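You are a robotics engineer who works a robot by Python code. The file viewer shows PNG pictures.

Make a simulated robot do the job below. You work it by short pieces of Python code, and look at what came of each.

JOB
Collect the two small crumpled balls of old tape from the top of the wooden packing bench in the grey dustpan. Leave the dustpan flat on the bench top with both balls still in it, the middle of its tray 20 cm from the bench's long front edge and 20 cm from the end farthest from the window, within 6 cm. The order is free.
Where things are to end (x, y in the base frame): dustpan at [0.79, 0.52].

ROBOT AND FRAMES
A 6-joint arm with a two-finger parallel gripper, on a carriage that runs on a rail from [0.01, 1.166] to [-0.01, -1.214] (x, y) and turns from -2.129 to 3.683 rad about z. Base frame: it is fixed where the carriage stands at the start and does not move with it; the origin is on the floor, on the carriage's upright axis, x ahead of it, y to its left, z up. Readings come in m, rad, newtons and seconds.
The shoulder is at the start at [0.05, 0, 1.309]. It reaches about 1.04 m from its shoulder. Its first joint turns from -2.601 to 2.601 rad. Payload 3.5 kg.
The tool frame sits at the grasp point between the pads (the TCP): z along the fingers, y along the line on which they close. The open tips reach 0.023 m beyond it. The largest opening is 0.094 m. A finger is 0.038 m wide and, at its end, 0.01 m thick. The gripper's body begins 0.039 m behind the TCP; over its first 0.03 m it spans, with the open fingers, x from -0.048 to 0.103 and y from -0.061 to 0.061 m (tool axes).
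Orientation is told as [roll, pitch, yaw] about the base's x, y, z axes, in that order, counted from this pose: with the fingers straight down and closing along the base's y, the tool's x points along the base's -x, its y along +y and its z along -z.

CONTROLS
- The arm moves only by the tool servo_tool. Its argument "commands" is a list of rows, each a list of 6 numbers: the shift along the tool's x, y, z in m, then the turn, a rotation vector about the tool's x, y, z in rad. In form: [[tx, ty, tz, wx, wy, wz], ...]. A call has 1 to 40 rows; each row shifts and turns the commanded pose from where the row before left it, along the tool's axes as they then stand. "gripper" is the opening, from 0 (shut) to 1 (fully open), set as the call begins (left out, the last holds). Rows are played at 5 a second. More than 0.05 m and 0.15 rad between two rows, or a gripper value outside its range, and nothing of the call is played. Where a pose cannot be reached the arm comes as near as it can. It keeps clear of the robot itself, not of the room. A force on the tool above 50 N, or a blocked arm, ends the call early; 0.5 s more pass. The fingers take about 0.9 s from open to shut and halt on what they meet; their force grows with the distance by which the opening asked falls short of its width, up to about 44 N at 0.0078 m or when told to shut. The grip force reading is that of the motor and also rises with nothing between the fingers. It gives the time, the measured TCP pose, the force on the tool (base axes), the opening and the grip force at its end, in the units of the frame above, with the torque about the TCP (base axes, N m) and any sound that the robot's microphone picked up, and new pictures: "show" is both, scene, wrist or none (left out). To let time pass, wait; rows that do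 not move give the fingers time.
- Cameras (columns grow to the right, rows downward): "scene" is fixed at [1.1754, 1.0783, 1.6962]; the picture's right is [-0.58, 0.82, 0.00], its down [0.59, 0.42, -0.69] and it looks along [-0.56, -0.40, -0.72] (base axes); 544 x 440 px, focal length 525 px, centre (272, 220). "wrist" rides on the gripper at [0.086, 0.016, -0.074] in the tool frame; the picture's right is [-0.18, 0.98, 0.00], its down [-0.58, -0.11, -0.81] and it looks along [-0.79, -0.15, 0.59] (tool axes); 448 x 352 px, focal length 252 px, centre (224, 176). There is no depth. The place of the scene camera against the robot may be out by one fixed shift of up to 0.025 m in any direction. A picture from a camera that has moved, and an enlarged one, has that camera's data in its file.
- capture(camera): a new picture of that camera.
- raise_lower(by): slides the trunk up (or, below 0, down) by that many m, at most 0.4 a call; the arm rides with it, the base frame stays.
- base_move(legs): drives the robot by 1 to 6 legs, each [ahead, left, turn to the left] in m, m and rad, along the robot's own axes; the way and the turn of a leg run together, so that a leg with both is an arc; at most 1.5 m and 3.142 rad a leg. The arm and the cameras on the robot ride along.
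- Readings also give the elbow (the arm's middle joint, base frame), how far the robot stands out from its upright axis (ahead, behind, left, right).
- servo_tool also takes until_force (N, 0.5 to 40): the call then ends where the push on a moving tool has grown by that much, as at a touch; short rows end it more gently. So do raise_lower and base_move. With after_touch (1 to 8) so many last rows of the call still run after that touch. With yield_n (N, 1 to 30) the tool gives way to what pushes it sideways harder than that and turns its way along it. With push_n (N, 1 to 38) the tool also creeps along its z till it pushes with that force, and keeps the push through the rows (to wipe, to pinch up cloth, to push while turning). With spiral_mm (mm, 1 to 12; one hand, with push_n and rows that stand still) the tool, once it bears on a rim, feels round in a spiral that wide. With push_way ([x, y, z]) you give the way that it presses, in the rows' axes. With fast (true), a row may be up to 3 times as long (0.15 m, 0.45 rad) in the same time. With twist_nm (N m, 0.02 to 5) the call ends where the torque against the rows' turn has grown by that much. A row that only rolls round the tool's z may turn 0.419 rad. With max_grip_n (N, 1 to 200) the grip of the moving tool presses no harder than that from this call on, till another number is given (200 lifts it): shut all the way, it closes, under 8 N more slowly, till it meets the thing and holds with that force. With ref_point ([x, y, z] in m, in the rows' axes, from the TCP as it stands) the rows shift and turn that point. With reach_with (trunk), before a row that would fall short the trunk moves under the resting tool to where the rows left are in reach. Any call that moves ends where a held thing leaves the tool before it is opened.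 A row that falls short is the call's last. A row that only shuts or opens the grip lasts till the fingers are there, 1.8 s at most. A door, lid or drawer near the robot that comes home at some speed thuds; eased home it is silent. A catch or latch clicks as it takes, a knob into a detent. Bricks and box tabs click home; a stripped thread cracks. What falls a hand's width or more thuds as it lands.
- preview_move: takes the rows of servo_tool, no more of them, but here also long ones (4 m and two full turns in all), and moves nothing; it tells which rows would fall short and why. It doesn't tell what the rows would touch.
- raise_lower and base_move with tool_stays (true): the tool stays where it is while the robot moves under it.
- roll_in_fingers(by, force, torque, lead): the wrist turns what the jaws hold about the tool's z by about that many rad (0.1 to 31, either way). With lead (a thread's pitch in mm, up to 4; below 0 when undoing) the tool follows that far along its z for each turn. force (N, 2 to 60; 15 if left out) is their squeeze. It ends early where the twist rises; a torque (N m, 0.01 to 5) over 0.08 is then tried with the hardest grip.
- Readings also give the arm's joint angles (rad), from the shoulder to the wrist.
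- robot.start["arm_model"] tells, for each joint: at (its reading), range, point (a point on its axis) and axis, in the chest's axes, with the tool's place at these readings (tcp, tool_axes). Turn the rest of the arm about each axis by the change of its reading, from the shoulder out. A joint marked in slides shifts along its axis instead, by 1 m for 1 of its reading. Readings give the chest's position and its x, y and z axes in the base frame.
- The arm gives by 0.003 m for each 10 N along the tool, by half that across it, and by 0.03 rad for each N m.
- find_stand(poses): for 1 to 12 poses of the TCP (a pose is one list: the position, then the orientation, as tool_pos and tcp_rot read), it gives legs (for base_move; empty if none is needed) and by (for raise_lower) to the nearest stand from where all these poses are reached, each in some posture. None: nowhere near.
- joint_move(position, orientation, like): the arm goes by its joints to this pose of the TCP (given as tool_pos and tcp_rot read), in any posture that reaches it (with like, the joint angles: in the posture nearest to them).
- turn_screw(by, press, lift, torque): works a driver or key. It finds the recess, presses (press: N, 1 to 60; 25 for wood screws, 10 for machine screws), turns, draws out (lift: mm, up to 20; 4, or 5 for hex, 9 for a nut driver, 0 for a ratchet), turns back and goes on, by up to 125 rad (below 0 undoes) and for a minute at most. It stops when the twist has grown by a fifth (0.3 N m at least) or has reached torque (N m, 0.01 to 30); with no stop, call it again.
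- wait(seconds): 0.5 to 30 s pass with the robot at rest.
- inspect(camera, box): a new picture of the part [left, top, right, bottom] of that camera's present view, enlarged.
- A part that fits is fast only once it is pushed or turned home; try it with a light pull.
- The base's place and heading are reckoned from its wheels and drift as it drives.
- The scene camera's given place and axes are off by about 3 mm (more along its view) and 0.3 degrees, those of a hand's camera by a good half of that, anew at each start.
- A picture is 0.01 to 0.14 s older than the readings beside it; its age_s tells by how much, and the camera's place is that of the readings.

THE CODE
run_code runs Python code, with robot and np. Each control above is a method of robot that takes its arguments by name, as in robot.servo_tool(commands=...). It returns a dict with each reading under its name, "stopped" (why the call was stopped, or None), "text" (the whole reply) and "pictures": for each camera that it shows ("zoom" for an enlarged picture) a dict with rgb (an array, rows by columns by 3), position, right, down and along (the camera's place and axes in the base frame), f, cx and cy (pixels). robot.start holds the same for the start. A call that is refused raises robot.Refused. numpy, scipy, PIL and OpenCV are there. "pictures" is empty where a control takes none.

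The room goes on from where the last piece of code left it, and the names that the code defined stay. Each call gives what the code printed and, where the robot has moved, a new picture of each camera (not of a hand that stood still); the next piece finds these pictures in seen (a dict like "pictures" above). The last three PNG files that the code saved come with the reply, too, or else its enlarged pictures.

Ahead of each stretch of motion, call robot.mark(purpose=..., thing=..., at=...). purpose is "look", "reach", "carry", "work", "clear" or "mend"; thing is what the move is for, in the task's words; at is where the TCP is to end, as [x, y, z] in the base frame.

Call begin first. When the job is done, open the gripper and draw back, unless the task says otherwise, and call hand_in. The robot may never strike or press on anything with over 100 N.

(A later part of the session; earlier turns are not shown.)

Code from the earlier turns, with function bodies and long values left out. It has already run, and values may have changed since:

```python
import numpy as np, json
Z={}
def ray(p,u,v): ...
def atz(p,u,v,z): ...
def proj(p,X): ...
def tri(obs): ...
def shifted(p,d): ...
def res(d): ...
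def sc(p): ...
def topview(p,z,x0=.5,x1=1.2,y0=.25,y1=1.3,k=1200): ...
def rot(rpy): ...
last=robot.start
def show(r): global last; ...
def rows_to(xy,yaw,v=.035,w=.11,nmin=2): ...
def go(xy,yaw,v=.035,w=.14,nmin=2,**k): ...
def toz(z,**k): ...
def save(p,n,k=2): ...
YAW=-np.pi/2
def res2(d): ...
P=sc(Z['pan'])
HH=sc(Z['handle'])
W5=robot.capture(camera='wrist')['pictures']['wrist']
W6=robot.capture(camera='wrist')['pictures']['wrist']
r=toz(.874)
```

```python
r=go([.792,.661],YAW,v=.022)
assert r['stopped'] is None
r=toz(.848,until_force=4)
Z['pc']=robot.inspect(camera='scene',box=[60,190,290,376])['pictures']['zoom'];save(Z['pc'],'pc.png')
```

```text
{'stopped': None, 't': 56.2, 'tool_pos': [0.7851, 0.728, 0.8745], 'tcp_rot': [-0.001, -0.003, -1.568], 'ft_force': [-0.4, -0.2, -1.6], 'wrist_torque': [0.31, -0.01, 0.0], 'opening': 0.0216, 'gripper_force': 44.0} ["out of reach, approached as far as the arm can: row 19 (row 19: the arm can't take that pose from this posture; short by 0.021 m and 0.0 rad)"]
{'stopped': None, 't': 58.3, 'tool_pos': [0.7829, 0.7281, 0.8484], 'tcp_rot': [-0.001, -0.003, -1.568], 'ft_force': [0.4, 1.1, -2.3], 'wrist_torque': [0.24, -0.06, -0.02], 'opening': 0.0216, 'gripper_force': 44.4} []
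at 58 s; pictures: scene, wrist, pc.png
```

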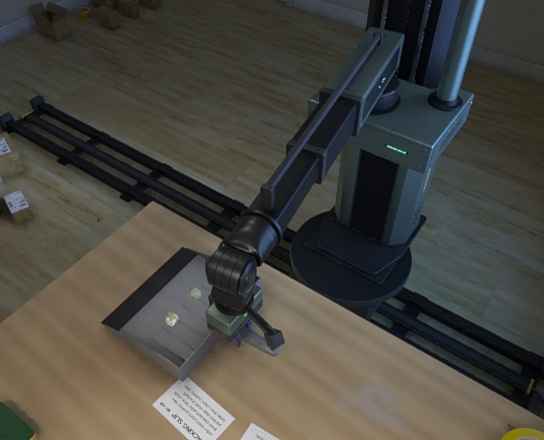

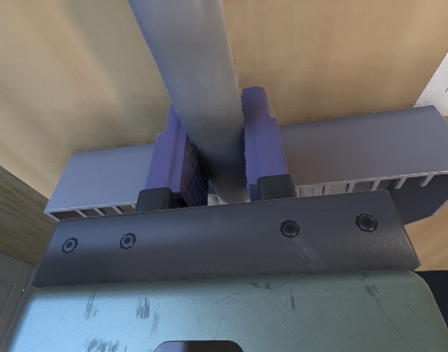

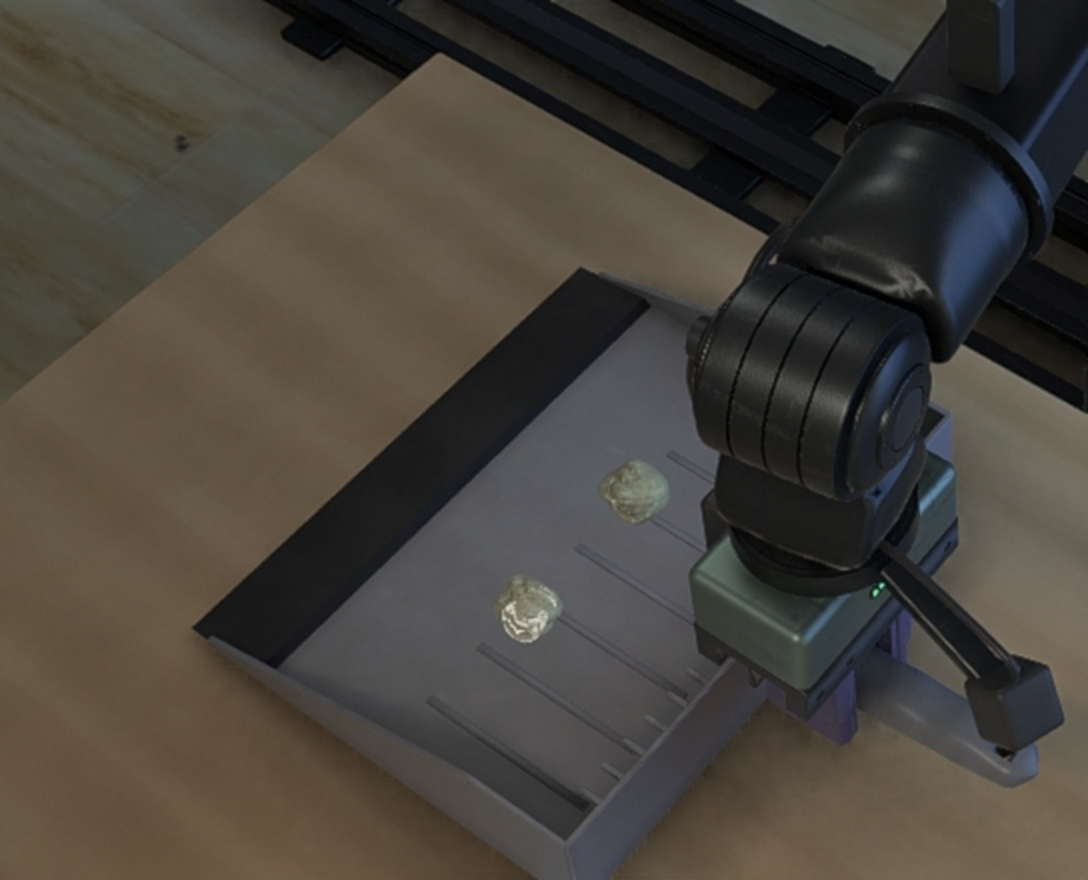

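```python
print(last['text'])
rows=rows_to([.792,.661],YAW,v=.015)
print(np.array(rows))
print(robot.preview_move(commands=rows)['text'])
flat=[[r_[0],r_[1],0,0,0,0] for r_ in rows]
print(robot.preview_move(commands=flat)['text'])
Z['pd']=robot.inspect(camera='scene',box=[145,340,245,420])['pictures']['zoom'];save(Z['pd'],'pd.png')
```

```text
t: 58.3
tool_pos: [0.7829, 0.7281, 0.8484]
tcp_rot: [-0.001, -0.003, -1.568]
ft_force: [0.4, 1.1, -2.3]
wrist_torque: [0.24, -0.06, -0.02]
opening: 0.0216
gripper_force: 44.4
joint angles: [-0.159, 0.0, 0.168, 0.171, -0.003, -1.573, 1.73]
elbow: [0.6847, 0.7112, 1.0208]
trunk travel left (down, up): [-0.545, 0.425]
robot x, y, heading: [0.0059, 0.6124, 0.001]
stands out: [0.827, 0.287, 0.765, 2.037]
chest position: [0.0043, 0.6115, 1.0207]
chest axes: [[1.0, 0.0, 0.0], [0.0, 1.0, 0.0], [0.0, 0.0, 1.0]]
[[-0.0036  0.0005  0.     -0.0001  0.0002  0.0002]
 [-0.0109  0.0014  0.     -0.0002  0.0005  0.0005]
 [-0.0127  0.0017  0.     -0.0002  0.0006  0.0005]
 [-0.0127  0.0017  0.     -0.0002  0.0006  0.0005]
 [-0.0127  0.0017  0.     -0.0002  0.0006  0.0005]
 [-0.0109  0.0015  0.     -0.0002  0.0005  0.0005]
 [-0.0036  0.0005  0.     -0.0001  0.0002  0.0002]]
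every row is in reach
every row is in reach
at 58 s; pictures: scene, wrist, pd.png
```

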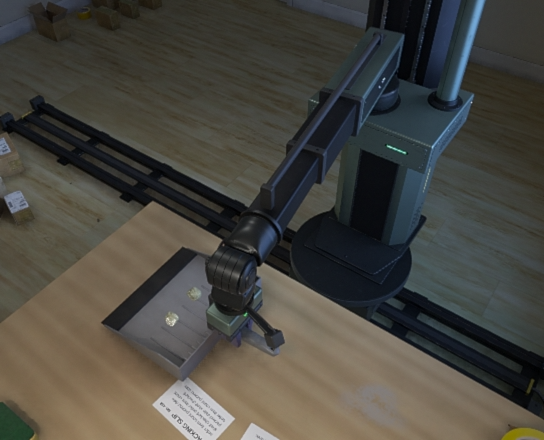

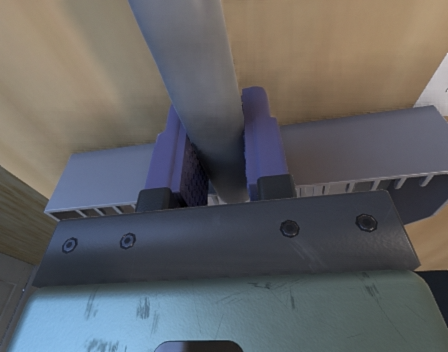

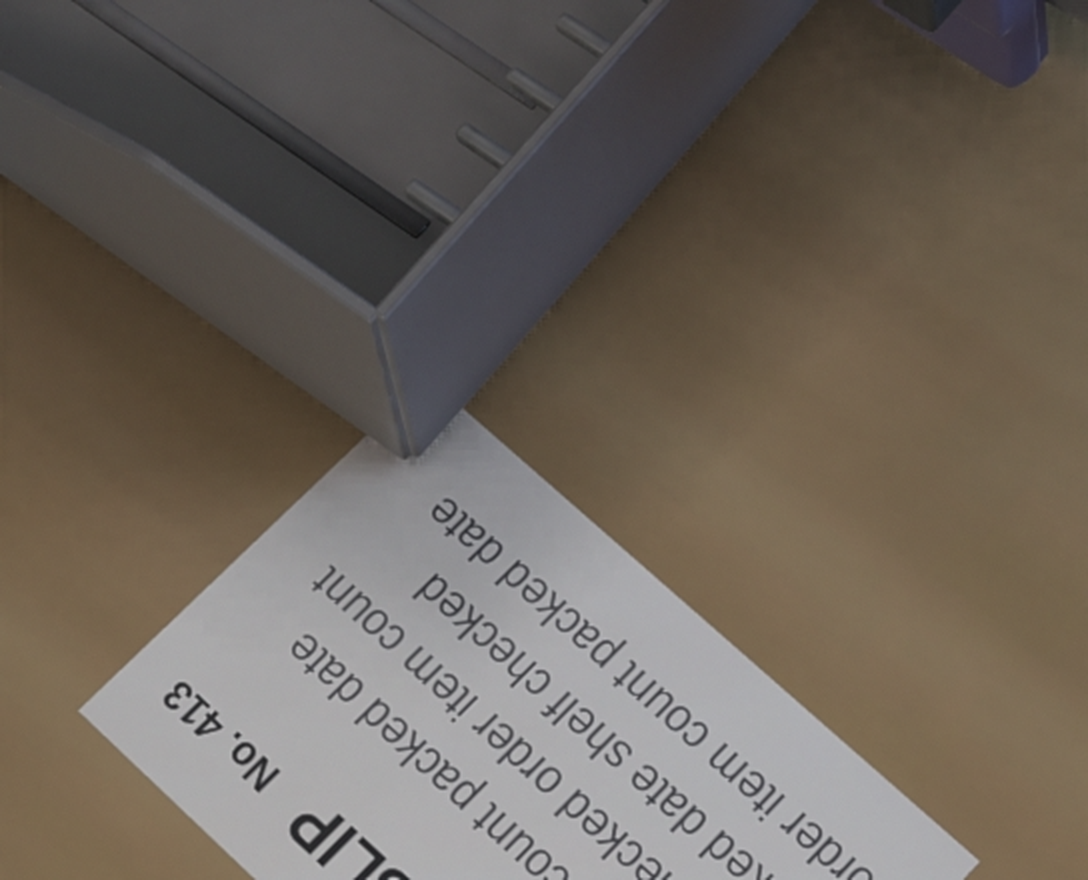

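```python
robot.mark(purpose='mend',thing='grey dustpan',at=[.792,.661,.858])
r=toz(.858)
rows=rows_to([.792,.661],YAW,v=.015)
pv=robot.preview_move(commands=rows)['text'];print(pv)
assert 'every row' in pv
r=show(robot.servo_tool(commands=rows))
assert r['stopped'] is None and abs(r['tool_pos'][1]-.661)<.01
robot.mark(purpose='carry',thing='grey dustpan',at=[.792,.661,.847])
r=toz(.846,until_force=3)
```

```text
{'stopped': None, 't': 59.1, 'tool_pos': [0.7842, 0.7286, 0.8582], 'tcp_rot': [-0.001, -0.003, -1.568], 'ft_force': [-0.3, 0.7, -2.6], 'wrist_torque': [0.29, -0.02, -0.03], 'opening': 0.0216, 'gripper_force': 43.4} []
every row is in reach
{'stopped': None, 't': 60.9, 'tool_pos': [0.7904, 0.6607, 0.8574], 'tcp_rot': [0.006, -0.001, -1.578], 'ft_force': [0.1, 0.2, -2.4], 'wrist_torque': [0.27, 0.0, 0.01], 'opening': 0.0216, 'gripper_force': 43.8} []
{'stopped': 'the force on the tool changed by as much as was asked; the commanded pose is now the measured one', 't': 62.4, 'tool_pos': [0.7899, 0.6606, 0.8496], 'tcp_rot': [0.006, -0.001, -1.578], 'ft_force': [0.4, -0.6, -1.8], 'wrist_torque': [0.3, -0.01, 0.0], 'opening': 0.0216, 'gripper_force': 43.9} []
at 62 s; pictures: scene, wrist
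```

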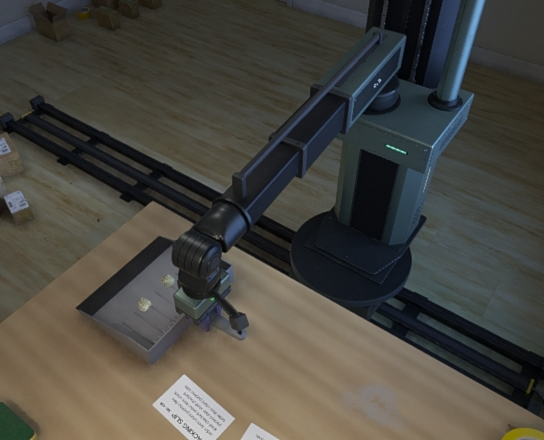

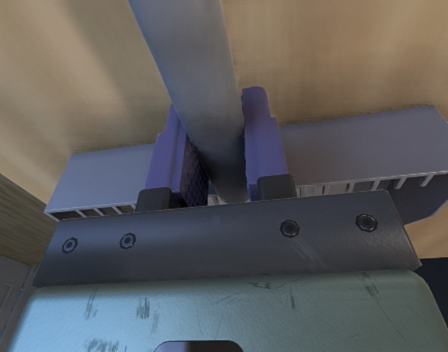

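```python
robot.mark(purpose='clear',thing='grey dustpan',at=[.79,.661,1.0])
r=show(robot.servo_tool(commands=[[0]*6],gripper=1.0))
assert r['opening']>.05
r=toz(1.0)
Z['pe']=robot.inspect(camera='scene',box=[50,190,280,376])['pictures']['zoom'];save(Z['pe'],'pe.png')
```

```text
{'stopped': None, 't': 64.2, 'tool_pos': [0.7895, 0.6606, 0.8498], 'tcp_rot': [0.007, 0.001, -1.578], 'ft_force': [0.4, -0.6, -0.1], 'wrist_torque': [-0.02, -0.01, -0.01], 'opening': 0.094, 'gripper_force': 0.0} []
{'stopped': None, 't': 66.2, 'tool_pos': [0.7901, 0.6613, 1.0002], 'tcp_rot': [0.007, -0.001, -1.578], 'ft_force': [0.2, 0.3, 0.1], 'wrist_torque': [-0.02, 0.0, 0.0], 'opening': 0.094, 'gripper_force': 0.0} []
at 66 s; pictures: scene, wrist, pe.png
```

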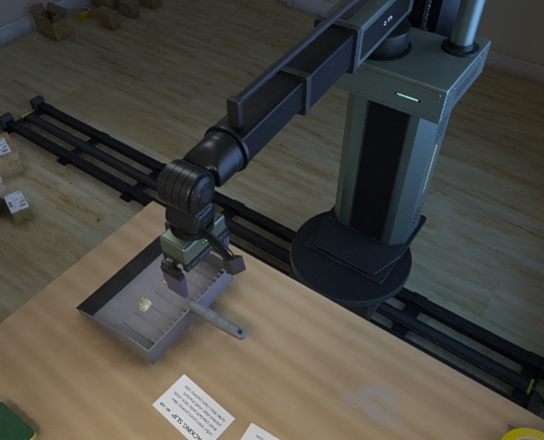

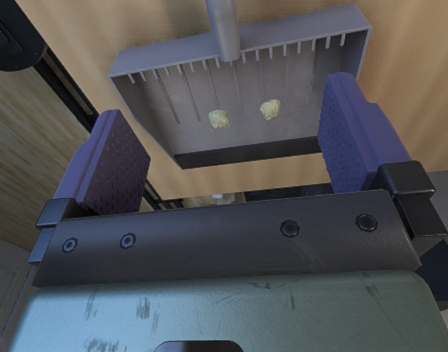

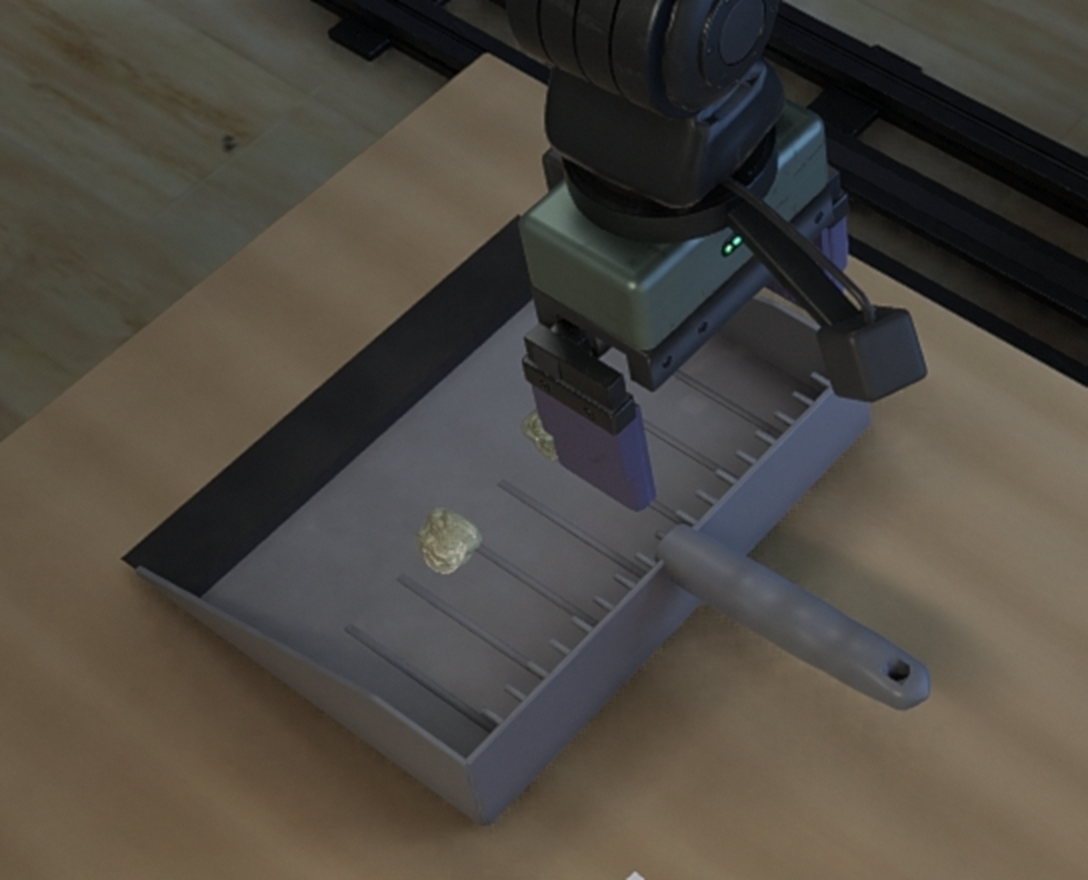

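```python
PE=sc(Z['pe']);WE=seen['wrist']
lipB=atz(PE,121/2,559/2,.8);backA=atz(PE,871/2,424/2,.8);backB=atz(PE,485/2,826/2,.8);cor=atz(PE,485/2,53/2,.8)
mid=(lipB+backA)/2
print(lipB,backA,backB,'mid',mid,'from edges',mid-cor)
print('wrist lipA',atz(WE,182,169,.8),'backB',atz(WE,354,5,.8))
print('backB top',tri([(WE,371,28),(PE,469/2,764/2)]))
```

```text
[0.9085 0.4145 0.8   ] [0.6684 0.6304 0.8   ] [0.9095 0.6284 0.8   ] mid [0.7884 0.5225 0.8   ] from edges [0.1927 0.199  0.    ]
wrist lipA [0.6689 0.4164 0.8   ] backB [0.9114 0.6274 0.8   ]
backB top (array([0.9093, 0.6303, 0.8505]), [array([ 0.1, -1.5]), array([-1.2, -1.1])])
at 66 s; pictures: none, as the robot has not moved
```

Request:
hand_in()

```text
Handed in.
```

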